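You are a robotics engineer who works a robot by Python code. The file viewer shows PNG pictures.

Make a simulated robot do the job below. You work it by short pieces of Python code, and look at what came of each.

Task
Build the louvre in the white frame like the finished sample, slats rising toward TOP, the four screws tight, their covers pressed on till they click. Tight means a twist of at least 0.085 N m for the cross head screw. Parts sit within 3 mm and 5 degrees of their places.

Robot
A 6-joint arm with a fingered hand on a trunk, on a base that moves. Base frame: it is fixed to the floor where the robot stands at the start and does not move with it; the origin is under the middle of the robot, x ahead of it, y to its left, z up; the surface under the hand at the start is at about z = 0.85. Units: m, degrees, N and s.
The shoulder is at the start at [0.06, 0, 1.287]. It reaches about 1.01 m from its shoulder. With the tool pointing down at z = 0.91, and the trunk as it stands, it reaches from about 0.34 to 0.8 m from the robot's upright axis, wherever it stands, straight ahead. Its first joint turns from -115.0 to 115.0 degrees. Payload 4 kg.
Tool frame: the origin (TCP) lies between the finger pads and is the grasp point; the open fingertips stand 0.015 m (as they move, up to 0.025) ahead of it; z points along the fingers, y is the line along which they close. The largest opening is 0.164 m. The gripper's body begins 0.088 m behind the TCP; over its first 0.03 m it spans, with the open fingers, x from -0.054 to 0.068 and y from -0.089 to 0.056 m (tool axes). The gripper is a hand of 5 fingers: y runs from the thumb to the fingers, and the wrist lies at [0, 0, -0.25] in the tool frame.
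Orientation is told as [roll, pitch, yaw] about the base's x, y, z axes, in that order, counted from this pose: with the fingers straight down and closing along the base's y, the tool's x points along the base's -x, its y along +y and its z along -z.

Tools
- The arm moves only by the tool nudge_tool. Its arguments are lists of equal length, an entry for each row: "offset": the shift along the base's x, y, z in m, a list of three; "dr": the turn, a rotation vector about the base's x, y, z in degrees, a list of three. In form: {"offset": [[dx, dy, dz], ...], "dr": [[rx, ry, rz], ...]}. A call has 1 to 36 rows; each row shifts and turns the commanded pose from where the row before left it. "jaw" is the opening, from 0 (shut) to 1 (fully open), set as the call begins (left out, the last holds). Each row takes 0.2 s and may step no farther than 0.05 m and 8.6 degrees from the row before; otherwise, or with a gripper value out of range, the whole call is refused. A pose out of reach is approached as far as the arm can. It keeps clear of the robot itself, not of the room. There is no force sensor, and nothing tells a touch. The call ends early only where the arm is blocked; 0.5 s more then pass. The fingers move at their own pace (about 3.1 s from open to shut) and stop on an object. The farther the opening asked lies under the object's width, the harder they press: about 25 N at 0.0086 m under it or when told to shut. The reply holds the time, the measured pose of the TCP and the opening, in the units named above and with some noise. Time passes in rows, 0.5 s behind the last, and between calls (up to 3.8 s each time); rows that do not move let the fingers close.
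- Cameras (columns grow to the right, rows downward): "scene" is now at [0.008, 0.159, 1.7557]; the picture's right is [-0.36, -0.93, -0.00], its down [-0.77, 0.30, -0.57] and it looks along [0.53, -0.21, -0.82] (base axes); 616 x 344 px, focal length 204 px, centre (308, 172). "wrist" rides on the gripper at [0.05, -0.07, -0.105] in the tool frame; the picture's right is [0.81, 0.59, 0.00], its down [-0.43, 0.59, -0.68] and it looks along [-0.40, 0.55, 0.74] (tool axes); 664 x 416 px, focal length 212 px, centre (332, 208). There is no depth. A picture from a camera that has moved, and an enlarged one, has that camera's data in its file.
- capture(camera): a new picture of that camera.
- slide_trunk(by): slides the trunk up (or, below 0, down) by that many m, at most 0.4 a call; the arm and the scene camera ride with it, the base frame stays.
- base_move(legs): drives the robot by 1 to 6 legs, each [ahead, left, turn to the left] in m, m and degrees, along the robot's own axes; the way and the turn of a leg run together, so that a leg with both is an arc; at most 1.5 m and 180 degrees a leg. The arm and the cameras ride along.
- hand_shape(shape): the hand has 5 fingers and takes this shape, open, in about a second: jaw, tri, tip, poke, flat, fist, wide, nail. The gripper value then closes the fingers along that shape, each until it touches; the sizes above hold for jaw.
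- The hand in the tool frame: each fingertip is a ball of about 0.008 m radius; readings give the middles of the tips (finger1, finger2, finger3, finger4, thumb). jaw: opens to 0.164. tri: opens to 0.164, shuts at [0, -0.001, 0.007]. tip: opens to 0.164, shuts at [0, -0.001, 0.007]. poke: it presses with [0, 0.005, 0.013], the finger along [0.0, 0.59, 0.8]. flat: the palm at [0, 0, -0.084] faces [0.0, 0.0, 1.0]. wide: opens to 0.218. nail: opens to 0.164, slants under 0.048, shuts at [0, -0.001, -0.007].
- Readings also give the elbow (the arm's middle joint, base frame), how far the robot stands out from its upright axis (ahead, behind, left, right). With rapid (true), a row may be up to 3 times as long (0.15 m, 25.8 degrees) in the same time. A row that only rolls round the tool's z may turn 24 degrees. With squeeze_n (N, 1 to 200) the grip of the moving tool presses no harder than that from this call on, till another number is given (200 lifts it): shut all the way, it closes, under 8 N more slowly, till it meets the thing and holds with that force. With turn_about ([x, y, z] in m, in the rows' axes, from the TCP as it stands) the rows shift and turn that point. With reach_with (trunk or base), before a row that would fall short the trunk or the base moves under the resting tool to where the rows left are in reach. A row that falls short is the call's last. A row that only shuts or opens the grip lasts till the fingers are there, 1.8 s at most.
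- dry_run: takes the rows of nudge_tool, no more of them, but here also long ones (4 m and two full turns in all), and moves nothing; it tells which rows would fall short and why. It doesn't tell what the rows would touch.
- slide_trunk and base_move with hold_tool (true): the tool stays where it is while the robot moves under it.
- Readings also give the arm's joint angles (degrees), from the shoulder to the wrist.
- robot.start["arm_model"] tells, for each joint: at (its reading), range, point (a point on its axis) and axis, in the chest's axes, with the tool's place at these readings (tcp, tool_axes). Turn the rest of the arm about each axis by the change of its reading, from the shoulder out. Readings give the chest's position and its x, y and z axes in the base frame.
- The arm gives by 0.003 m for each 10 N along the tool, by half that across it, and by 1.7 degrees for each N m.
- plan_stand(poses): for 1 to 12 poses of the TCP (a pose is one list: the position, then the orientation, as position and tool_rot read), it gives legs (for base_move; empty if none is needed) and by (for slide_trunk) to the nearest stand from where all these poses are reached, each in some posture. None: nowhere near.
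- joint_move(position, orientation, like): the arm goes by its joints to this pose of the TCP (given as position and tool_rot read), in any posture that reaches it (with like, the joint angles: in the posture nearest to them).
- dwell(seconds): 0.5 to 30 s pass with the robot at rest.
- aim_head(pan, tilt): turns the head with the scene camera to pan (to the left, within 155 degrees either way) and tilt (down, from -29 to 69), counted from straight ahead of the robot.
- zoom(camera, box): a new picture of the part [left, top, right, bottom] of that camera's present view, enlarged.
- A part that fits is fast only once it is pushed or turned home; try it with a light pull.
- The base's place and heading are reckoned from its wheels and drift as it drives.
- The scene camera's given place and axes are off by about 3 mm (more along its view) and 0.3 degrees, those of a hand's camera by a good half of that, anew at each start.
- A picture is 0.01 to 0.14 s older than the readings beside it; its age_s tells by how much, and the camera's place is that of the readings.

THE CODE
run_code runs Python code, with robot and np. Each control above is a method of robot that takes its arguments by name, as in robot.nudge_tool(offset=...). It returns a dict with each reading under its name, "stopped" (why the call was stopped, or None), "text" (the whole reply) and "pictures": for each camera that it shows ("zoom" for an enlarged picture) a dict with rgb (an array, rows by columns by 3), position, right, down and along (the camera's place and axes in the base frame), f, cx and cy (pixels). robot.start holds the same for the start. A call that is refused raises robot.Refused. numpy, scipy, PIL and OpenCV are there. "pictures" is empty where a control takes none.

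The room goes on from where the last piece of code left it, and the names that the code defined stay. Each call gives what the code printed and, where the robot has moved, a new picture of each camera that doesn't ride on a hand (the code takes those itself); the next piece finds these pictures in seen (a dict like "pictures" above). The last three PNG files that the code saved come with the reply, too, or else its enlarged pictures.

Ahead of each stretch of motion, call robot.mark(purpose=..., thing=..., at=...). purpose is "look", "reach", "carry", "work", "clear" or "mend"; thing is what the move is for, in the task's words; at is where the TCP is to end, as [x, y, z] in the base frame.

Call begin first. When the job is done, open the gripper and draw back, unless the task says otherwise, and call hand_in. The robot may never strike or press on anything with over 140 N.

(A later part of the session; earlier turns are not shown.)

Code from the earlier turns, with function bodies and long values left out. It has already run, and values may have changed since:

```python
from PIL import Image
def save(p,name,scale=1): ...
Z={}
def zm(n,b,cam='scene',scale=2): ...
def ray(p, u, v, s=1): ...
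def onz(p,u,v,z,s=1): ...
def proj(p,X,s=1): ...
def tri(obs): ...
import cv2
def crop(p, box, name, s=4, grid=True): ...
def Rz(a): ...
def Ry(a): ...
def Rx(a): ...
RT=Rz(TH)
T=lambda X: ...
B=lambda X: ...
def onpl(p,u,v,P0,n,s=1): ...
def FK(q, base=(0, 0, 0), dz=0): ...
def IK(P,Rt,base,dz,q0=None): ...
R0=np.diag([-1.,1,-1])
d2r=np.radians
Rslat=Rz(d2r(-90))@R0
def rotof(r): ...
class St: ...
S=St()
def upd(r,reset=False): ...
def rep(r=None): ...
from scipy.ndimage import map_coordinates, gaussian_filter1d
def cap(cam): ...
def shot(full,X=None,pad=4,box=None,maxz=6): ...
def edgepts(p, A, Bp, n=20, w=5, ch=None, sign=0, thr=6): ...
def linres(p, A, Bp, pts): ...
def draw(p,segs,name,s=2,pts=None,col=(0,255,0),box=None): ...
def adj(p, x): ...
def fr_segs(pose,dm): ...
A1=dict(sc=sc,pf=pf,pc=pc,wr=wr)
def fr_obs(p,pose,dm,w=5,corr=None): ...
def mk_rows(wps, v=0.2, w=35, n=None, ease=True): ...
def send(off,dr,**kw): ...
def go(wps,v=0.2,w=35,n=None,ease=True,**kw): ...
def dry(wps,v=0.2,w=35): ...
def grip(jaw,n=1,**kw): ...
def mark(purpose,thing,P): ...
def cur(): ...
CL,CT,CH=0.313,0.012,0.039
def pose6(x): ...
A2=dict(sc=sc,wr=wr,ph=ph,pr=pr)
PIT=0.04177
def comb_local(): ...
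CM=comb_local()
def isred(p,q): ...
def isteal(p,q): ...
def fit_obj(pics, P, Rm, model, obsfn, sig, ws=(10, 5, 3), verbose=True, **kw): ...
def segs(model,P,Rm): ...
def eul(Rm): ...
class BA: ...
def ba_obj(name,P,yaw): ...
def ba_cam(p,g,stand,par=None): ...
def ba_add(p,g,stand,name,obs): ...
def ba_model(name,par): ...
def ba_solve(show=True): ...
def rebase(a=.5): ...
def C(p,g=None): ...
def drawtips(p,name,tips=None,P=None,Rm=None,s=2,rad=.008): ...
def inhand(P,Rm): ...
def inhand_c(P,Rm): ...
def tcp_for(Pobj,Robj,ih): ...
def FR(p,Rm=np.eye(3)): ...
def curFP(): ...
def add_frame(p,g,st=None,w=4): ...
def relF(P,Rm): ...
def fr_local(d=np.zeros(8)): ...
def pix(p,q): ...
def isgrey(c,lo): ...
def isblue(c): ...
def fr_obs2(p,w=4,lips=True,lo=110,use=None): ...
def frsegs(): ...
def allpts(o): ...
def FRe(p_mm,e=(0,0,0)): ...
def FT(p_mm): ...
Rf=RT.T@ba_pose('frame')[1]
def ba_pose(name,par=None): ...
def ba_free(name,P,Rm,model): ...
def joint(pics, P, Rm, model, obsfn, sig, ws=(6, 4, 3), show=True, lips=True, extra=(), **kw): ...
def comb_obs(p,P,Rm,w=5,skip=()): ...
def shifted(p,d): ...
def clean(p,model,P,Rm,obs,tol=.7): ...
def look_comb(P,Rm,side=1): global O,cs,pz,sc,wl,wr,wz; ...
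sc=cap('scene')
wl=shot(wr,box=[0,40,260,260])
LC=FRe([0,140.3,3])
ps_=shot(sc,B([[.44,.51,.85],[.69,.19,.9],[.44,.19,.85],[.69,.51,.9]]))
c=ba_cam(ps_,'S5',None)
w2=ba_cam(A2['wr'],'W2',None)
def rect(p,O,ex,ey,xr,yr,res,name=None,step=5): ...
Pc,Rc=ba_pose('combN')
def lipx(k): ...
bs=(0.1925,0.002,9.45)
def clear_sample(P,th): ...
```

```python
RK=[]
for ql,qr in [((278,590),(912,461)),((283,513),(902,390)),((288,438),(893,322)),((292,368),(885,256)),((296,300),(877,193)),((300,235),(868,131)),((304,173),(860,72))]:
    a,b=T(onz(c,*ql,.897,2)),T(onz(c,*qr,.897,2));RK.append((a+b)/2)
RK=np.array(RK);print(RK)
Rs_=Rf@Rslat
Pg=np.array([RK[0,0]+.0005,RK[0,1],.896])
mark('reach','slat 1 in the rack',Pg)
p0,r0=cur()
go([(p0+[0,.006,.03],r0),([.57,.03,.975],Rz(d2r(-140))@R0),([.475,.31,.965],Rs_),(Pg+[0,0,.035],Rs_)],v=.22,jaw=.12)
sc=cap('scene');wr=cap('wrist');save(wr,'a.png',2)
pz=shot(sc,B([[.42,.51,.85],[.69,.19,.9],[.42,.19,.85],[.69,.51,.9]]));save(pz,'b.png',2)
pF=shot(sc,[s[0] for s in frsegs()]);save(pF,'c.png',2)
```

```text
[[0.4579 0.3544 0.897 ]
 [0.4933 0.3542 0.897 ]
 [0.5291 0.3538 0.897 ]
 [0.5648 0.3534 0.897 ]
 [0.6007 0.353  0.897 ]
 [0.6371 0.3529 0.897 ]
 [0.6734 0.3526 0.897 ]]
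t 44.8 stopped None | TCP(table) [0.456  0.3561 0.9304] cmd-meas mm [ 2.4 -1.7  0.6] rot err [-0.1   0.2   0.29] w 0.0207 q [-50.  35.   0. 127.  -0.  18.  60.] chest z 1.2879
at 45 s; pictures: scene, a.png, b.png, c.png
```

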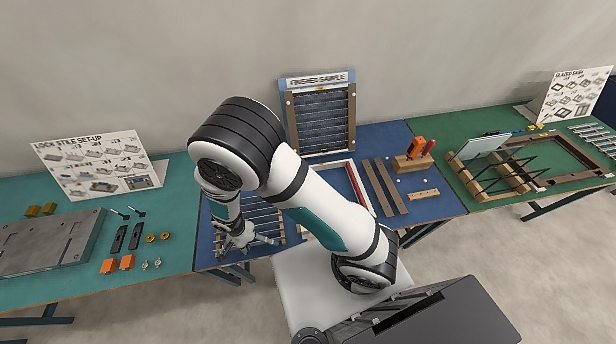

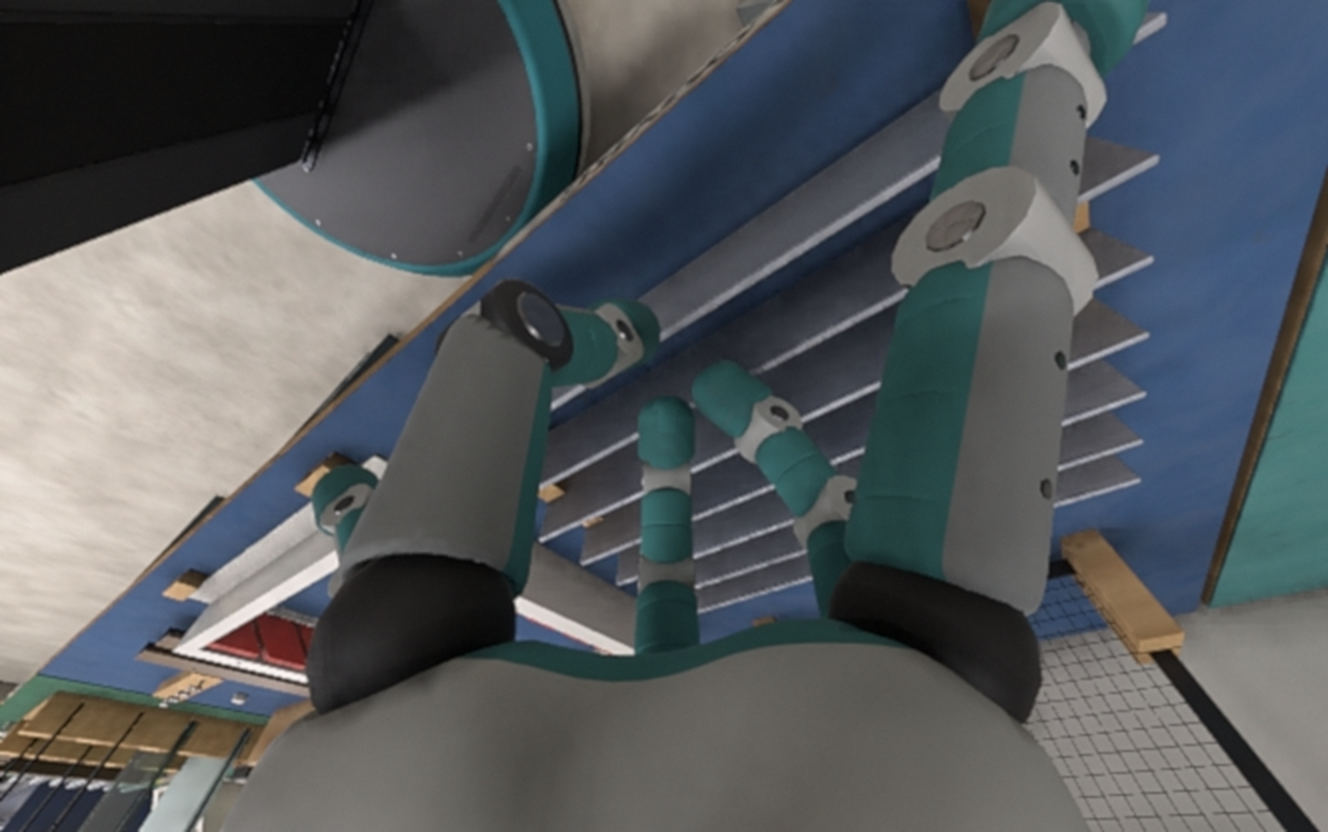

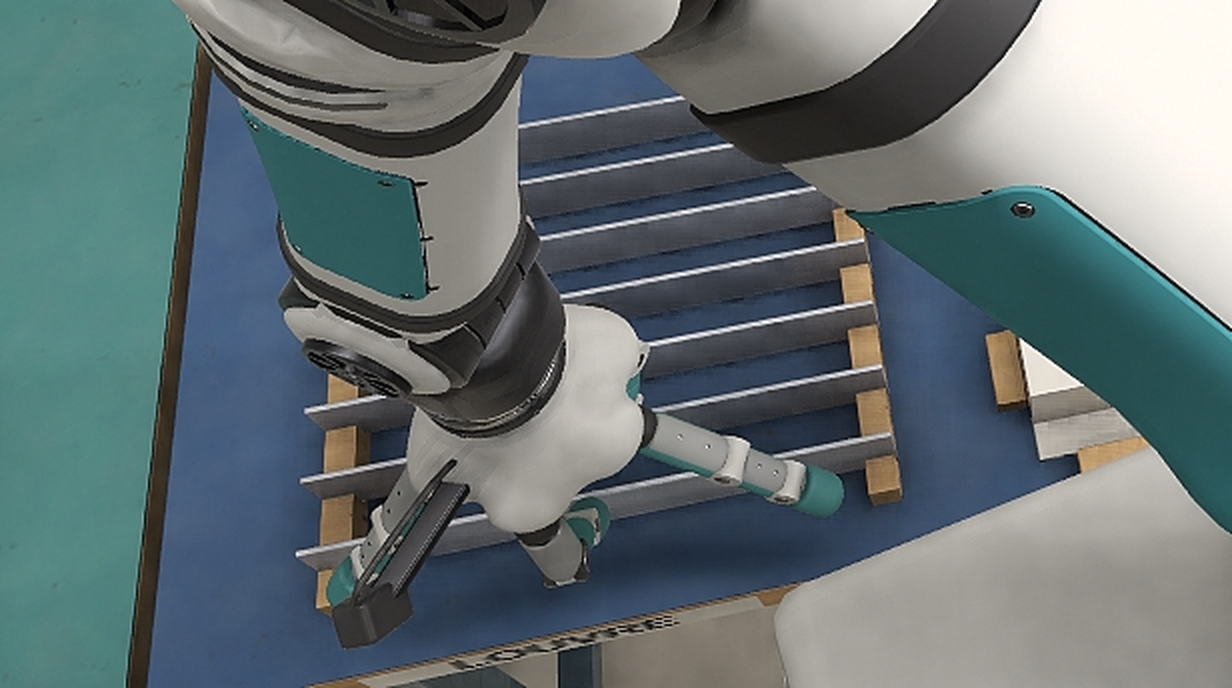

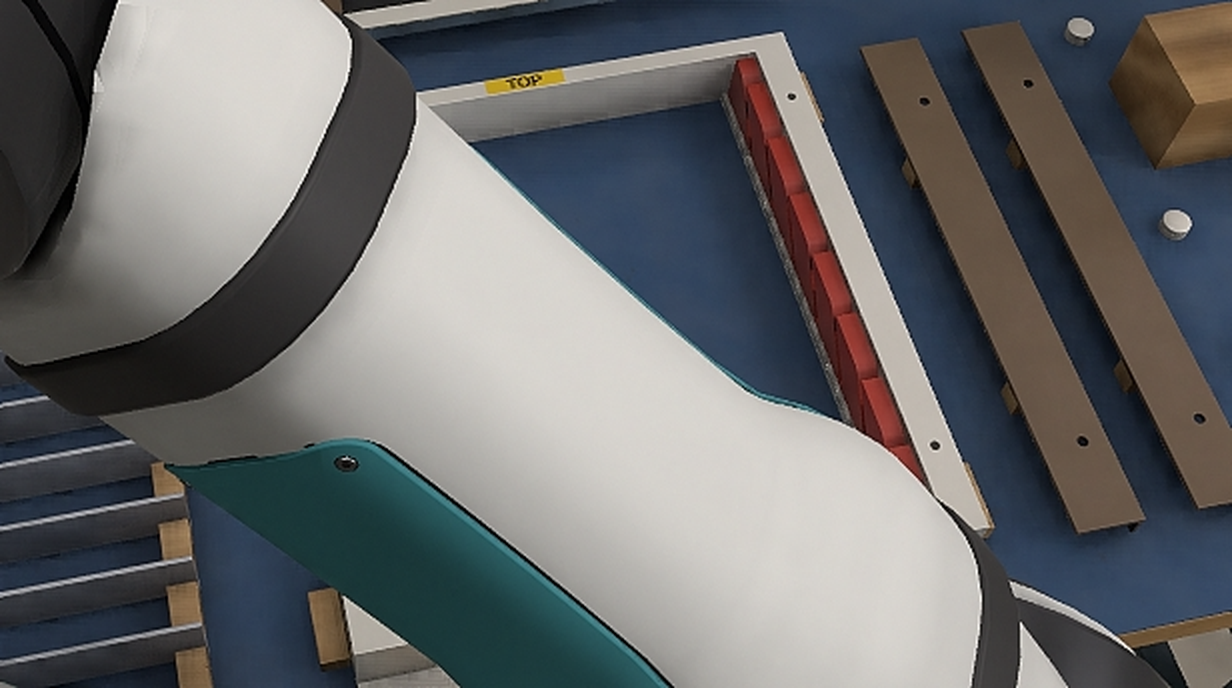

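```python
D=np.array([T(l[1]-l[3]) for l in S.log[1:]])*1000;print(D.round(1).T,D.mean(0))
S.cP=S.cP-B(np.array([1.4,-1.2,-.6])/1000)
SL,ST,SW=.2936,.003,.0465
def slat_local():
    L=[]
    for s in(-1,1):
        x=s*ST/2
        L.append(('top%d'%s,[x,-SL/2+.002,SW],[x,SL/2-.002,SW]));L.append(('bot%d'%s,[x,-SL/2+.002,0],[x,SL/2-.002,0]))
        for e in(-1,1): L.append(('end%d%d'%(s,e),[x,e*SL/2,.002],[x,e*SL/2,SW-.002]))
    return [(n,np.array(a),np.array(b)) for n,a,b in L]
SM=slat_local()
c=C(wr)
for q in [(1166,19),(1158,159),(1152,260),(1148,335),(1144,396),(1141,441),(1139,481)]: print(T(onz(c,*q,.897,2)))
for q in [(680,325),(930,163)]: print(T(onz(c,*q,.897,2)))
wz=shot(wr,box=[270,0,664,247]);draw(C(wz),segs(SM,B(RK[0]-[0,0,SW]),RT@Rf),'a.png')
```

```text
[[ 0.2  0.2 -0.1 -0.5  0.7  0.7  0.6  0.6  2.1  1.6  2.6  2.6  0.2  1.2  1.6 -0.   0.3  0.4  2.4]
 [ 0.2  0.2  0.6  1.9 -0.3 -1.  -1.1 -0.3 -1.2 -2.4 -0.3 -0.6 -2.8 -0.6 -1.5 -0.7 -1.7 -1.3 -1.7]
 [-0.9 -0.4 -2.9 -1.5 -1.6 -2.3 -2.5 -0.8 -1.9 -0.4  0.3  0.5 -1.2 -0.9 -1.3 -1.3 -0.9 -0.4  0.6]] [ 0.9138 -0.7704 -1.0441]
[0.4575 0.5025 0.897 ]
[0.4937 0.5023 0.897 ]
[0.53  0.502 0.897]
[0.566  0.5018 0.897 ]
[0.6034 0.5014 0.897 ]
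[0.6377 0.501  0.897 ]
[0.6751 0.5008 0.897 ]
[0.4564 0.3614 0.897 ]
[0.4558 0.4494 0.897 ]
at 45 s; pictures: a.png
```

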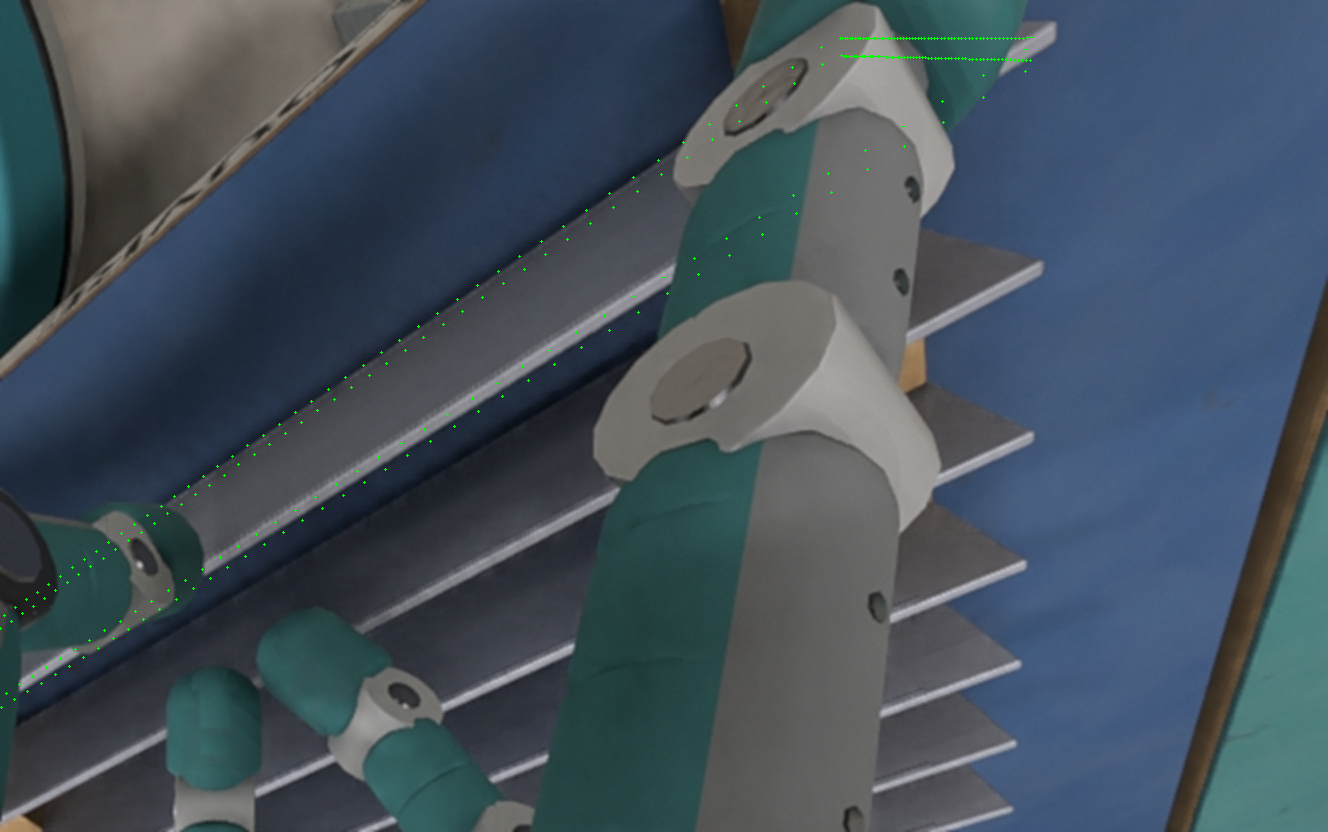

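```python
Pg=np.array([.4578,.3552,.8958])
go([(Pg+[0,0,.012],Rs_),(Pg,Rs_)],v=.08)
r=grip(0,n=2,squeeze_n=12);print(r['fingertips'])
wr=cap('wrist');wz=shot(wr,box=[270,0,664,247]);draw(C(wz),segs(SM,B([.457,.3555,.897-SW]),RT@Rf),'a.png')
```

```text
t 46.8 stopped None | TCP(table) [0.4576 0.3549 0.8948] cmd-meas mm [0.2 0.3 1. ] rot err [ 0.    0.2  -0.11] w 0.0207 q [-50.  41.   0. 125.  -1.  14.  60.] chest z 1.2878
t 48.7 stopped None | TCP(table) [0.4577 0.3549 0.8944] cmd-meas mm [0.1 0.3 1.4] rot err [ 0.    0.2  -0.11] w 0.0008 q [-50.  41.   0. 125.  -1.  14.  60.] chest z 1.2878
[[0.0988, -0.0322, -0.0008], [0.0062, 0.0069, 0.0062], [-0.006, 0.0073, 0.0068], [-0.1003, -0.0321, 0.0003], [0.0001, -0.0071, 0.0056]]
at 49 s; pictures: scene, a.png
```

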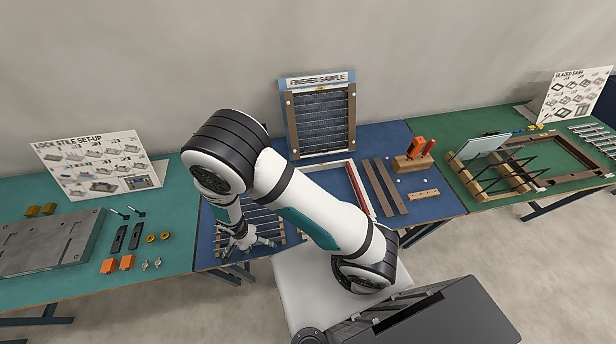

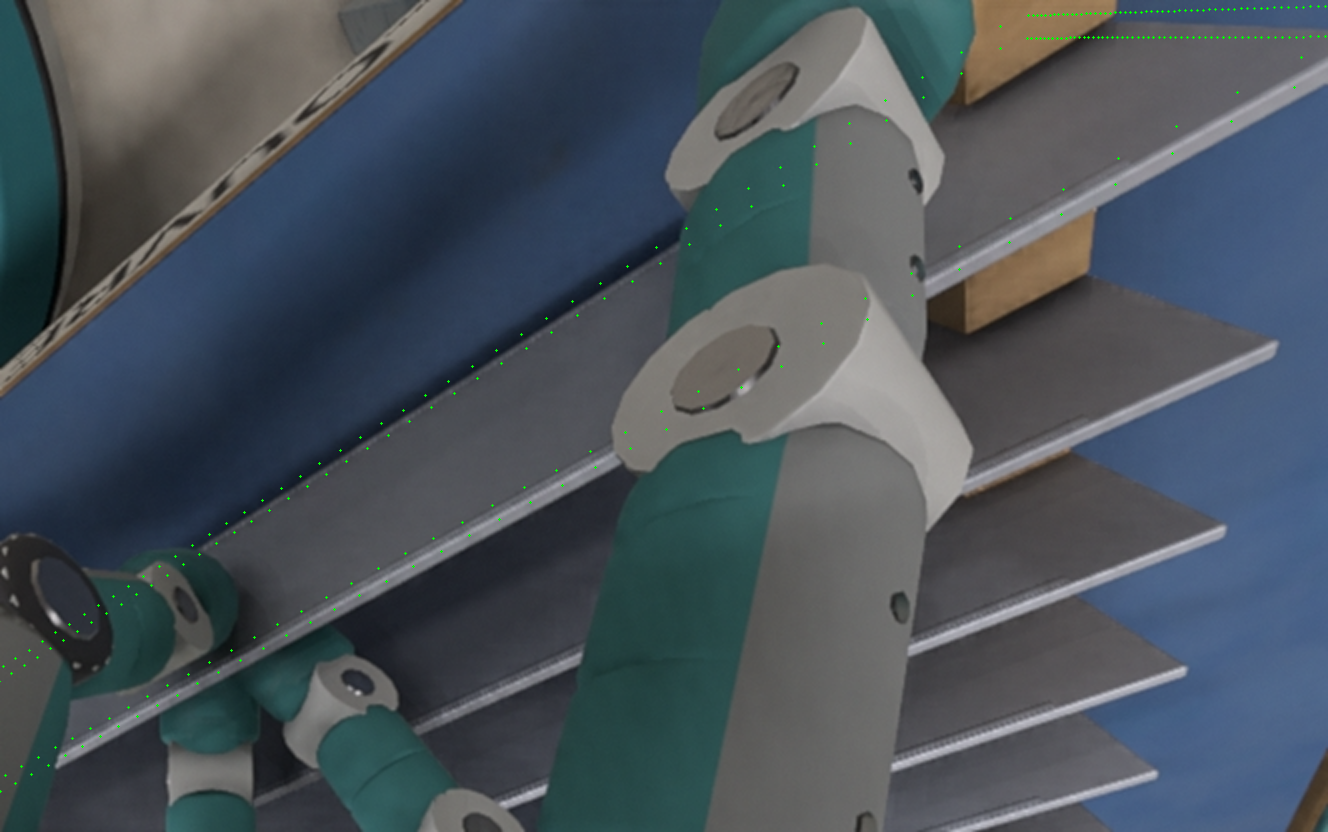

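```python
IH0=(np.array([0,0,.0445]),Rslat.T.copy())
def slot(k,s,y=0,n=0,tilt=45,e=(0,0)):
    # lower edge of the slat at s mm along slot k's middle line (0 at the lip), n mm toward the ramp
    P,Rm=FR(np.array([lipx(k)+.7071*(s+n),y,38.25+.7071*(s-n)])/1000);return P,Rm@Ry(d2r(tilt))@Rx(d2r(e[0]))@Rz(d2r(e[1]))
def carry_slat(k,tilt,ih,s=20,n=0):
    tg=tcp_for(*slot(k,s,n=n,tilt=tilt),ih);mark('carry','slat %d into its slots'%k,tg[0]);p0,r0=cur()
    m1=p0+[0,0,.03];m2=p0+[.15*(tg[0][0]-p0[0]),-.04,.066];m3=np.array([p0[0]+.8*(tg[0][0]-p0[0]),.05,.962])
    return go([(m1,r0),(m2,Ry(d2r(4))@r0),(m3,Ry(d2r(tilt*.8))@r0),tg],v=.2,w=35)
carry_slat(1,45,IH0)
def views():
    global sc,wr,pz,wz,wl
    sc=cap('scene');wr=cap('wrist');P,Rm=S.P,S.R
    pz=shot(sc,[FR(x)[0] for x in([-.18,.2,.05],[.18,.2,.05],[.18,-.17,.05],[-.18,-.17,.05])]);wz=shot(wr,box=[270,0,664,247]);wl=shot(wr,box=[0,40,330,247])
views();P,Rm=S.P+S.R@IH0[0],S.R@IH0[1]
draw(C(wr),segs(SM,P,Rm)+frsegs(),'a.png');draw(C(pz),segs(SM,P,Rm),'b.png');save(wz,'c.png',2)
```

```text
t 51.8 stopped None | TCP(table) [ 0.5626 -0.0381  0.9352] cmd-meas mm [-2.8  3.6 -1.1] rot err [-0.4   0.1   0.18] w 0.0009 q [ 16.  52.   0. 107.  -4.  66.  -3.] chest z 1.2863
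at 52 s; pictures: scene, a.png, b.png, c.png
```

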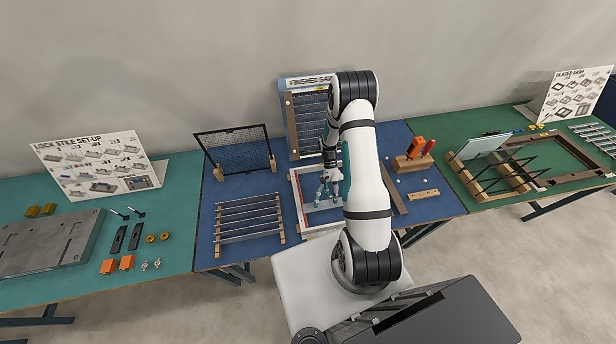

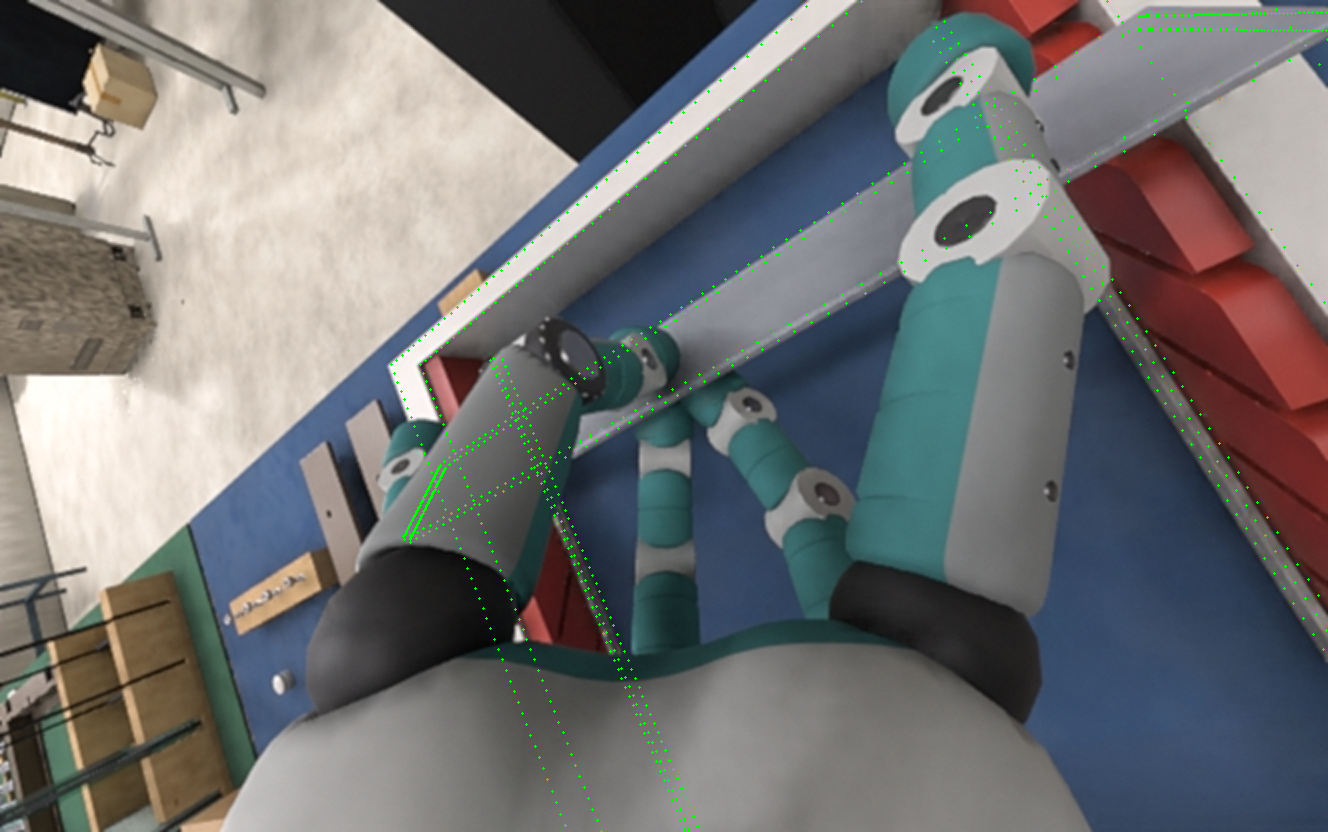

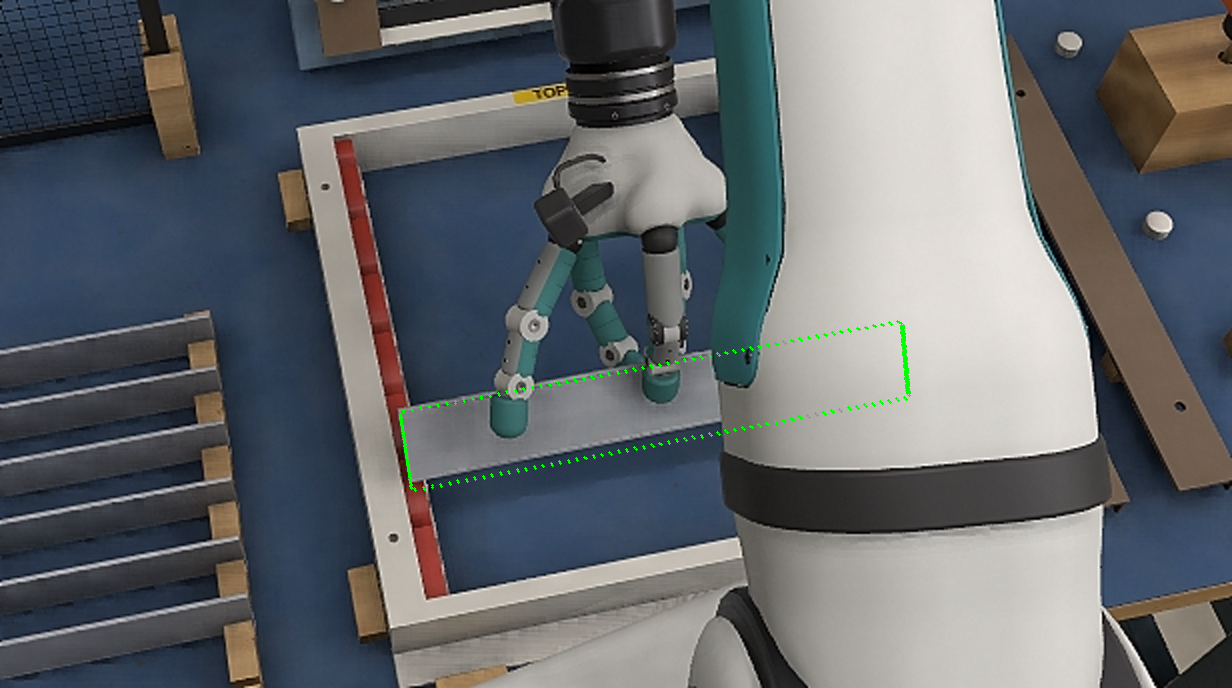

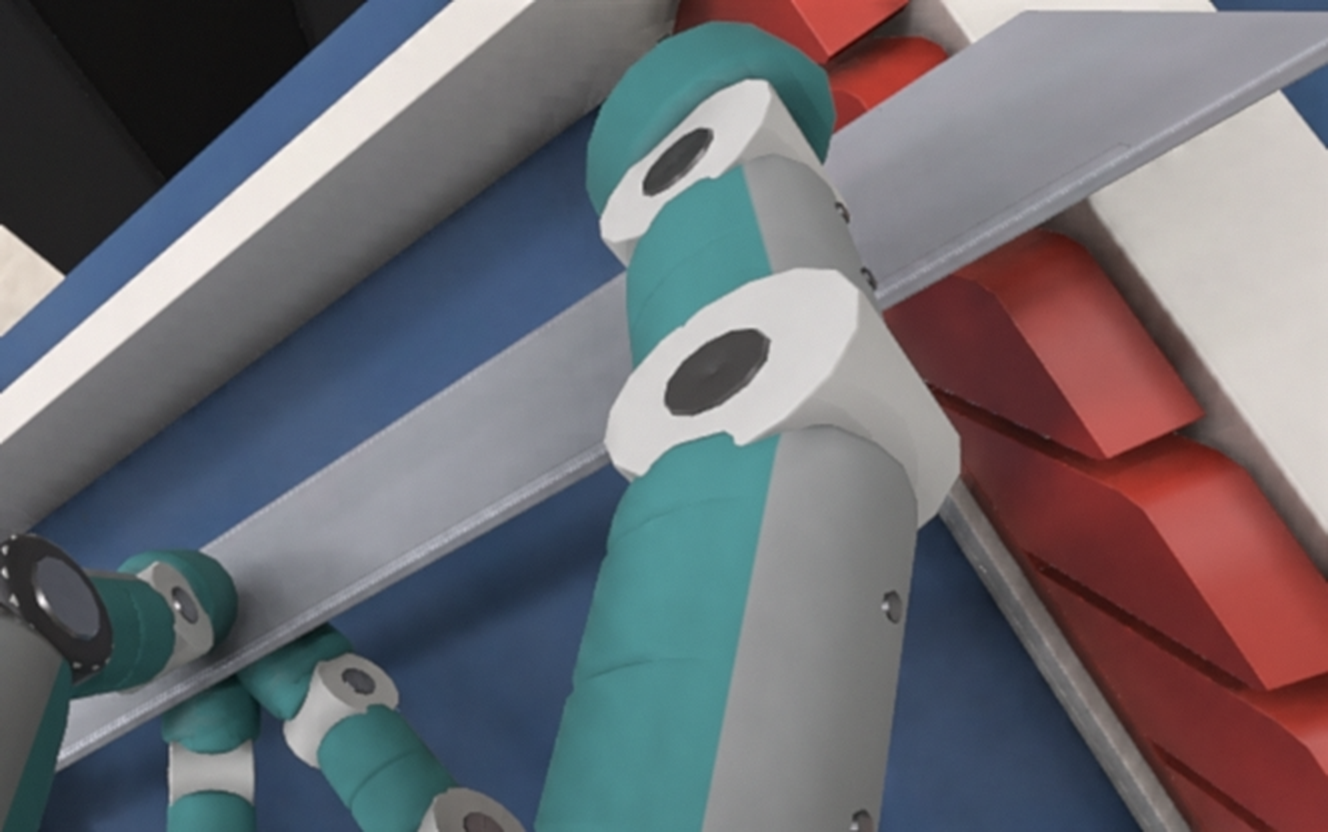

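```python
def edgepts_rgb(p,A,Bp,n=20,w=5,thr=4):
    im=p['rgb'].astype(float);H,W=im.shape[:2];out=[];ns=[]
    X=np.linspace(A,Bp,n); ok=((X-p['position'])@p['along'])>0.01
    q=proj(p,X); e=proj(p,X+(np.array(Bp)-A)*1e-3)-q; e/=np.linalg.norm(e,axis=1)[:,None]
    s=np.arange(-w-2,w+2.01,.25)
    for qi,ei,o in zip(q,e,ok):
        nn=np.array([-ei[1],ei[0]])
        if not o or not(3<qi[0]<W-3 and 3<qi[1]<H-3): continue
        xy=qi+np.outer(s,nn)[None]+np.array([-2,-1,0,1,2])[:,None,None]*ei
        pr=np.stack([map_coordinates(im[...,k],[xy[...,1]-.5,xy[...,0]-.5],order=1,mode='nearest').mean(0) for k in range(3)])
        d=np.sqrt((gaussian_filter1d(pr,3,axis=1,order=1)**2).mean(0))*4
        k=8+np.argmax(d[8:-8])
        if d[k]<thr or k<=8 or k>=len(s)-9: continue
        dk=(d[k-1]-d[k+1])/(2*(d[k-1]-2*d[k]+d[k+1])-1e-9)
        out.append(qi+nn*(s[k]+dk*.25));ns.append(nn)
    return np.array(out).reshape(-1,2),np.array(ns).reshape(-1,2)
def isslat(c): return (c[:,2]>=c[:,0]+3)&(c[:,2]<1.33*c[:,0])&(c[:,1]<1.15*c[:,0])&(c[:,0]>45)
def slat_obs(p,P,Rm,w=5,skip=(),yr=None):
    cl=Rm.T@(p['position']-P);s=int(np.sign(cl[0]));names=['top%d'%(-s if cl[2]>SW else s),'bot%d'%(s if cl[2]>0 else -s)]
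    for e in(-1,1): names.append('end%d%d'%(-s if e*cl[1]>SL/2 else s,e))
    out=[];ctr=np.array([0,0,SW/2])
    for j,(n,a,b) in enumerate(SM):
        if n not in names or n[:3] in skip: continue
        A=P+Rm@a;Bp=P+Rm@b
        pts,nn=edgepts_rgb(p,A,Bp,n=16 if n[:3]=='end' else 90,w=w)
        if not len(pts): continue
        m=(a+b)/2;inn=P+Rm@(m+(ctr-m)/np.linalg.norm(ctr-m)*.005)
        if (inn-p['position'])@p['along']<.01: continue
        sg=np.sign(linres(p,A,Bp,proj(p,inn)[None])[0]*linres(p,A,Bp,pts[:1]+nn[:1]*1e3)[0])
        ci,co=pix(p,pts+nn*sg*3),pix(p,pts-nn*sg*3)
        ok=isslat(ci)&~isteal(p,pts-nn*sg*3)&~isteal(p,pts-nn*sg*1.5)
        if ok.sum()>=3: out.append((j,pts[ok]))
    return out
EX=[(CM,comb_obs,*LC,dict(skip=('bot','v1','v-1','end')))]
pe=shot(sc,[P+Rm@np.array([0,.15,0]),P+Rm@np.array([0,0,.04])],pad=5)
for SW,ST in[(.042,.003),(.043,.003),(.044,.003),(.043,.0025)]:
    SM=slat_local();print(SW,ST)
    P1,R1,cs,O=joint([(pz,'s'),(pe,'s'),(wz,'w'),(wr,'w')],P+Rm@np.array([0,0,.0465-SW]),Rm,SM,slat_obs,[.005,.005,.005,.03,.1,.03],ws=(9,5,3),extra=EX)
    print('   ',[[(SM[j][0],len(q),round(float(np.median(linres(c,P1+R1@SM[j][1],P1+R1@SM[j][2],q))),2)) for j,q in o] for c,(o,_) in zip(cs[1:3],O[1:3])])
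draw(cs[1],[],'a.png',pts=allpts(O[1]));draw(cs[2],segs(SM,P1,R1),'b.png',pts=allpts(O[2]))
```

```text
0.042 0.003
  res [('scene', 104, 0.1, 214, 0.1), ('scene', 98, 0.1, 159, 0.14), ('wrist', 83, 0.11, 80, 0.09), ('wrist', 85, 0.1, 135, 0.13)] cam shifts {'s': array([ 0. ,  0.1, -0. ]), 'w': array([1.1, 0.8, 0.2])}
  rel frame [-93.5  -3.   59.4] [ 0.03 47.29  0.38] sd [0.23 0.17 0.19] [0.1  0.17 0.1 ]
    [[('bot-1', 53, 0.0), ('top1', 31, 0.15), ('end11', 13, -0.54)], [('bot-1', 35, 0.07), ('end-11', 14, 0.21), ('top1', 33, -0.06)]]
0.043 0.003
  res [('scene', 104, 0.24, 215, 0.1), ('scene', 96, 0.34, 159, 0.14), ('wrist', 82, 0.1, 80, 0.11), ('wrist', 71, 0.13, 135, 0.12)] cam shifts {'s': array([-0. ,  0. , -0.2]), 'w': array([0.9, 0.5, 0.3])}
  rel frame [-93.5  -2.9  59.4] [-0.2  46.08  0.24] sd [0.24 0.17 0.21] [0.11 0.19 0.1 ]
    [[('bot-1', 53, 0.19), ('top1', 30, -0.67), ('end11', 12, -0.36)], [('bot-1', 35, -0.0), ('end-11', 12, 1.26), ('top1', 34, 0.01)]]
0.044 0.003
  res [('scene', 105, 0.17, 214, 0.1), ('scene', 96, 0.18, 159, 0.15), ('wrist', 75, 0.09, 80, 0.13), ('wrist', 69, 0.12, 135, 0.13)] cam shifts {'s': array([-0. ,  0. , -0.1]), 'w': array([0.7, 0.4, 0.3])}
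  rel frame [-93.5  -2.6  59.5] [ 0.08 44.98  0.43] sd [0.24 0.2  0.21] [0.13 0.18 0.13]
    [[('bot-1', 54, 0.11), ('top1', 30, -1.76), ('end11', 11, -0.12)], [('bot-1', 35, 0.04), ('end-11', 6, 3.28), ('top1', 33, 0.06)]]
0.043 0.0025
  res [('scene', 103, 0.26, 215, 0.1), ('scene', 96, 0.37, 159, 0.14), ('wrist', 85, 0.09, 80, 0.11), ('wrist', 78, 0.13, 135, 0.12)] cam shifts {'s': array([-0. ,  0.1, -0.2]), 'w': array([1. , 0.6, 0.2])}
  rel frame [-93.7  -3.   59.5] [-0.13 46.89  0.3 ] sd [0.24 0.17 0.21] [0.11 0.18 0.11]
    [[('bot-1', 53, 0.22), ('top1', 30, -0.63), ('end11', 12, -0.43)], [('bot-1', 35, 0.03), ('end-11', 14, 0.42), ('top1', 35, -0.02)]]
at 52 s; pictures: a.png, b.png
```

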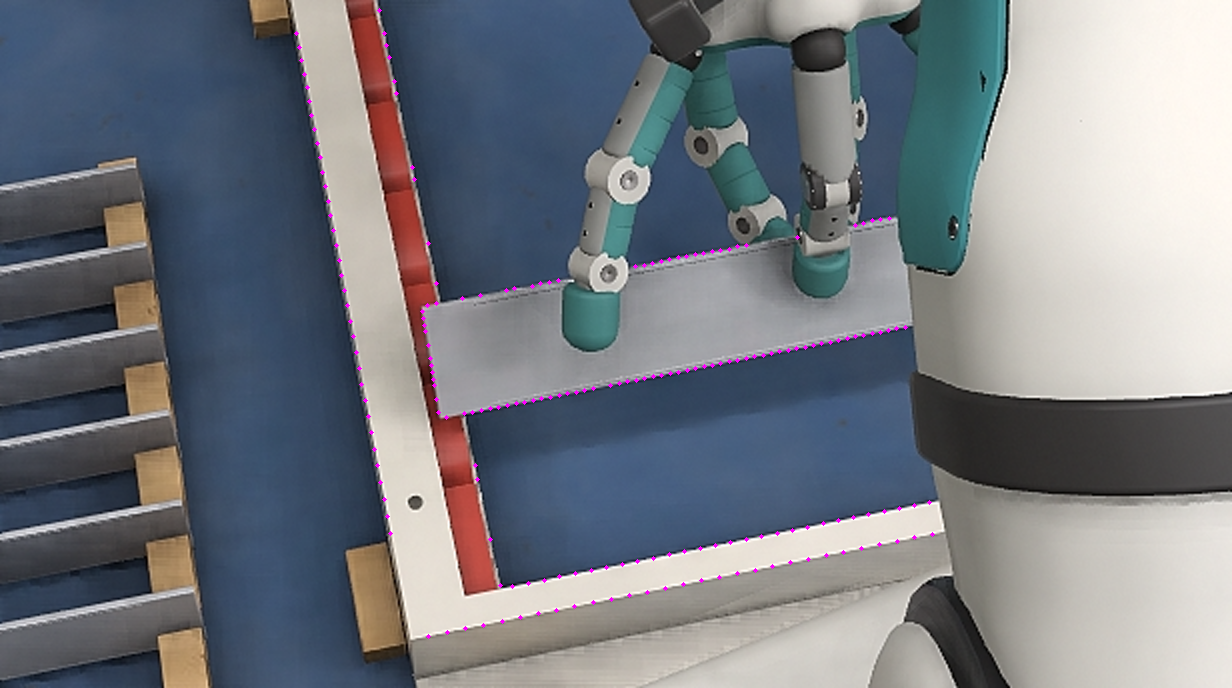

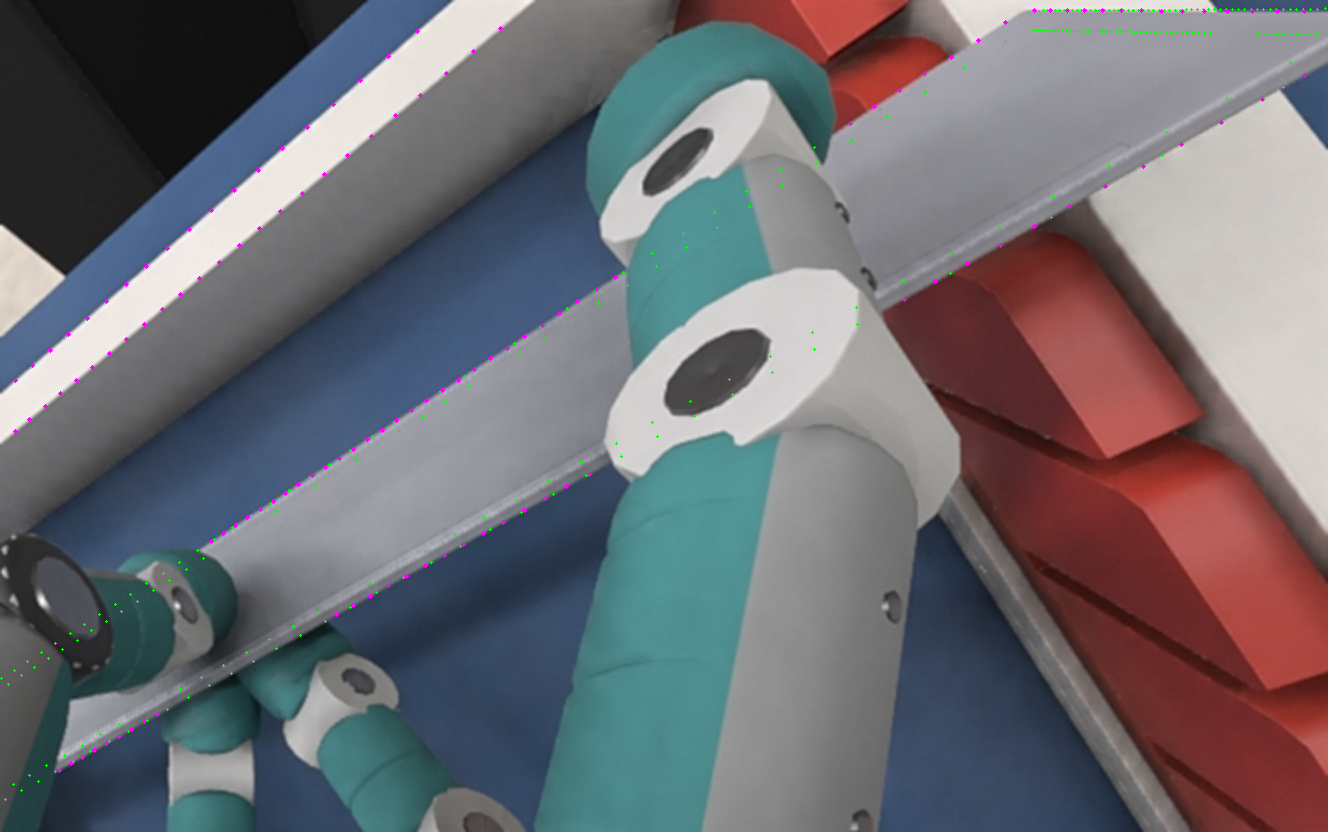

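```python
SW,ST=.0422,.0027;SM=slat_local()
def srel(k,P,Rm):
    P0,R_=ba_pose('frame');p=R_.T@(P-P0)*1000;Rr=R_.T@Rm;dx,dz=p[0]-lipx(k),p[2]-38.25
    s,n=.7071*(dx+dz),.7071*(dx-dz);ey=Rr[:,1];tilt=np.degrees(np.arctan2(Rr[0,2],Rr[2,2]))
    ds,dn=.7071*(ey[0]+ey[2])*146.8,.7071*(ey[0]-ey[2])*146.8
    print('  slot %d: s %.1f n %.2f y %.2f tilt %.1f | left end ds %.2f dn %.2f'%(k,s,n,p[1],tilt,ds,dn));return s,n,p[1],tilt,ds,dn
def look_slat(k,P,Rm,ws=(10,6,3),pic=True):
    global pe,cs,O
    views();pe=shot(sc,[P+Rm@np.array([0,.15,0]),P+Rm@np.array([0,0,.04])],pad=5)
    P1,R1,cs,O=joint([(pz,'s'),(pe,'s'),(wz,'w'),(wr,'w')],P,Rm,SM,slat_obs,[.005,.005,.005,.03,.15,.03],ws=ws,extra=EX)
    S.sr=srel(k,P1,R1)
    if pic: draw(cs[1],[],'a.png',pts=allpts(O[1]));draw(cs[2],segs(SM,P1,R1),'b.png',pts=allpts(O[2]))
    return P1,R1
P1,R1,cs,O=joint([(pz,'s'),(pe,'s'),(wz,'w'),(wr,'w')],P1,R1,SM,slat_obs,[.005,.005,.005,.03,.1,.03],ws=(5,3),extra=EX);srel(1,P1,R1)
print(inhand(P1,R1)[0])
ih=inhand_c(P1,R1)
go([tcp_for(*slot(1,15.5),ih)],v=.05)
P1,R1=look_slat(1,S.cP+S.cR@ih[0],S.cR@ih[1])
```

```text
res [('scene', 105, 0.11, 214, 0.1), ('scene', 95, 0.11, 159, 0.15), ('wrist', 85, 0.1, 80, 0.11), ('wrist', 84, 0.11, 131, 0.12)] cam shifts {'s': array([ 0. ,  0.1, -0.1]), 'w': array([1. , 0.7, 0.3])}
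  rel frame [-93.6  -3.   59.5] [-0.   47.43  0.35] sd [0.23 0.17 0.18] [0.1  0.16 0.1 ]
  slot 1: s 30.0 n -0.10 y -2.99 tilt 47.4 | left end ds -0.64 dn -0.64
[ 0.0003 -0.0014  0.0373]
t 53.5 stopped None | TCP(table) [ 0.5492 -0.0318  0.9243] cmd-meas mm [-0.5  0.1  0.5] rot err [0.12 0.07 0.02] w 0.0012 q [ 15.  51.   0. 110.  -4.  61.  -2.] chest z 1.2863
  res [('scene', 94, 0.08, 222, 0.1), ('scene', 87, 0.07, 159, 0.15), ('wrist', 67, 0.09, 70, 0.2), ('wrist', 67, 0.08, 122, 0.07)] cam shifts {'s': array([-0. ,  0.1, -0.1]), 'w': array([1.1, 0.5, 0.6])}
  rel frame [-104.1    2.4   47.5] [ 0.95 43.77  0.6 ] sd [0.23 0.31 0.2 ] [0.12 0.18 0.13]
  slot 1: s 14.1 n 1.00 y 2.43 tilt 43.8 | left end ds 1.35 dn -1.13
at 54 s; pictures: scene, a.png, b.png
```

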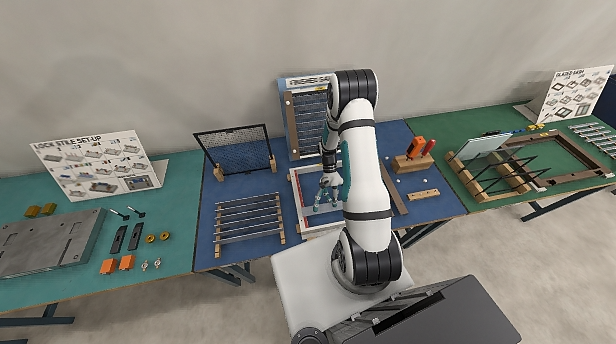

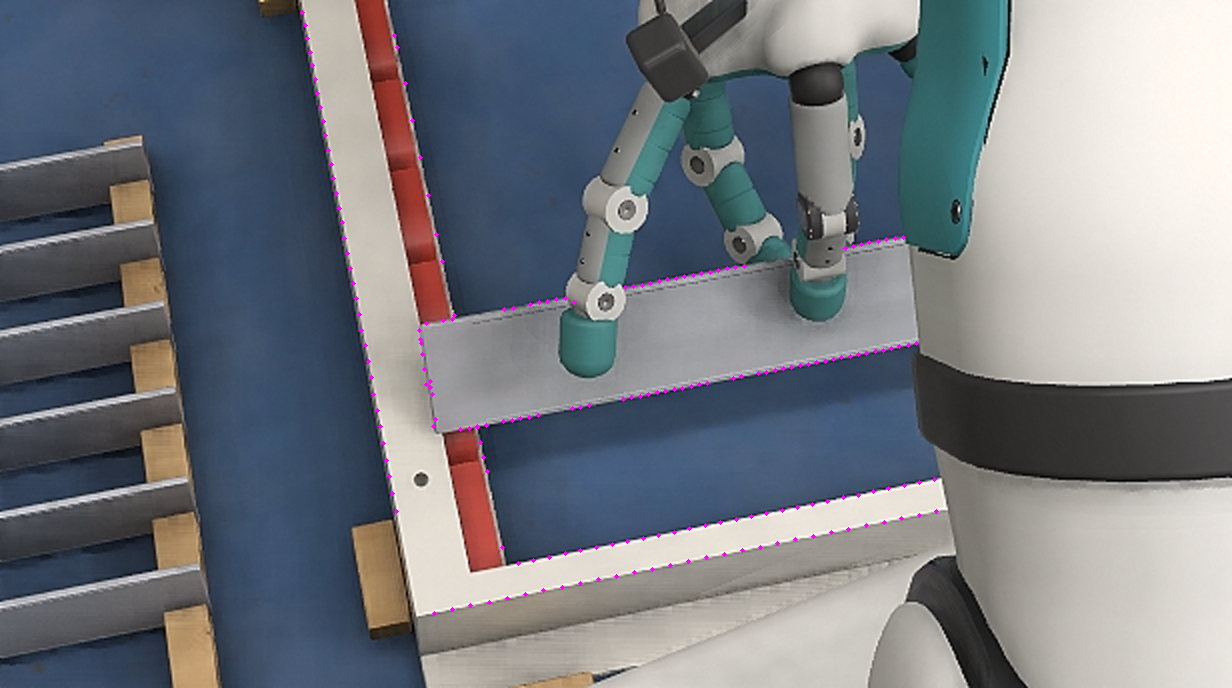

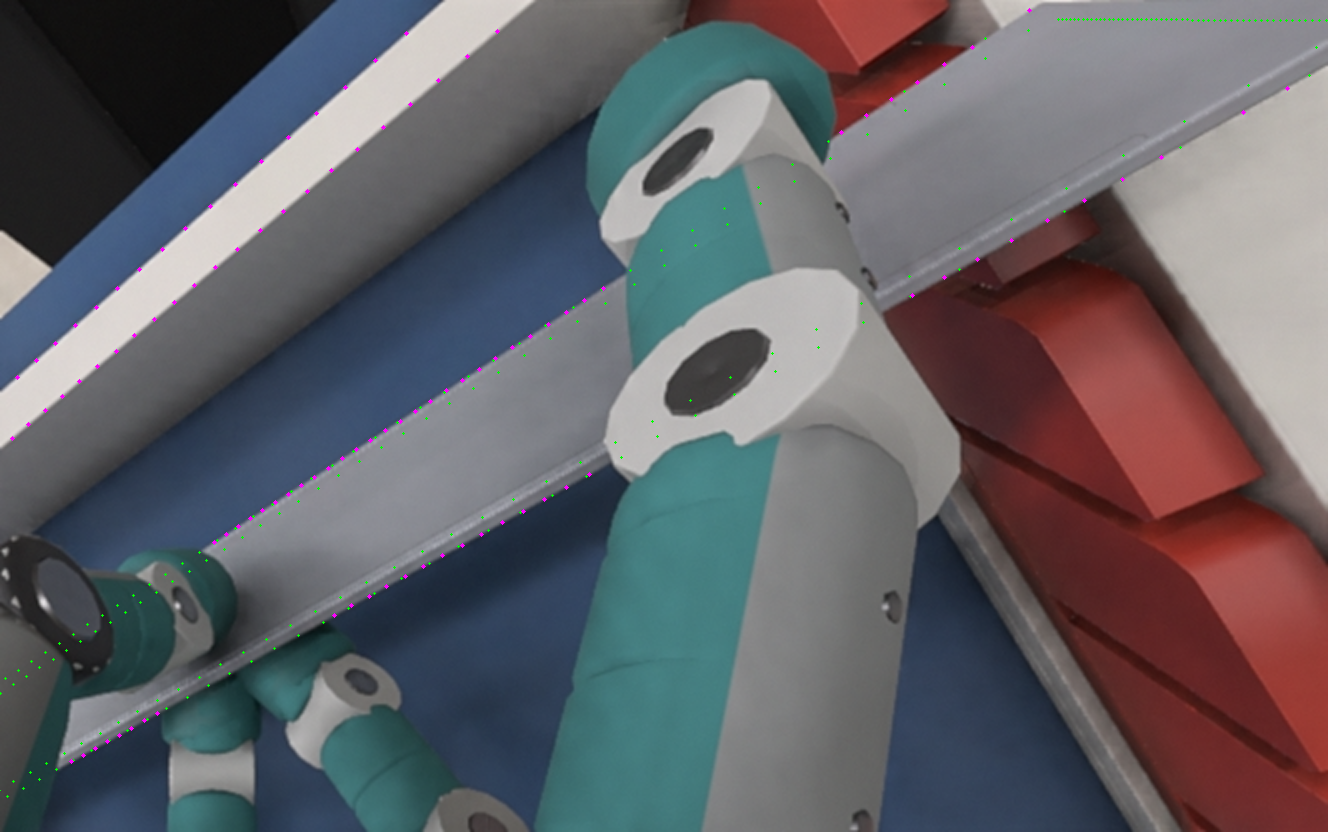

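```python
ih=inhand_c(P1,R1)
go([tcp_for(*slot(1,15,n=.5),ih)],n=3)
P1,R1=look_slat(1,S.cP+S.cR@ih[0],S.cR@ih[1])
```

```text
t 54.4 stopped None | TCP(table) [ 0.5503 -0.034   0.9254] cmd-meas mm [-0.8  0.3 -0.1] rot err [-0.37  0.2   0.1 ] w 0.0014 q [ 15.  52.   0. 109.  -4.  63.  -1.] chest z 1.2863
  res [('scene', 98, 0.09, 226, 0.1), ('scene', 85, 0.06, 165, 0.16), ('wrist', 84, 0.09, 68, 0.18), ('wrist', 84, 0.09, 120, 0.1)] cam shifts {'s': array([-0. ,  0.1, -0.1]), 'w': array([ 1. , -0.1,  0.4])}
  rel frame [-104.1   -0.1   48.5] [-0.29 44.94 -0.89] sd [0.22 0.23 0.19] [0.11 0.16 0.11]
  slot 1: s 14.7 n 0.27 y -0.08 tilt 44.9 | left end ds 0.86 dn 1.61
at 54 s; pictures: scene, a.png, b.png
```

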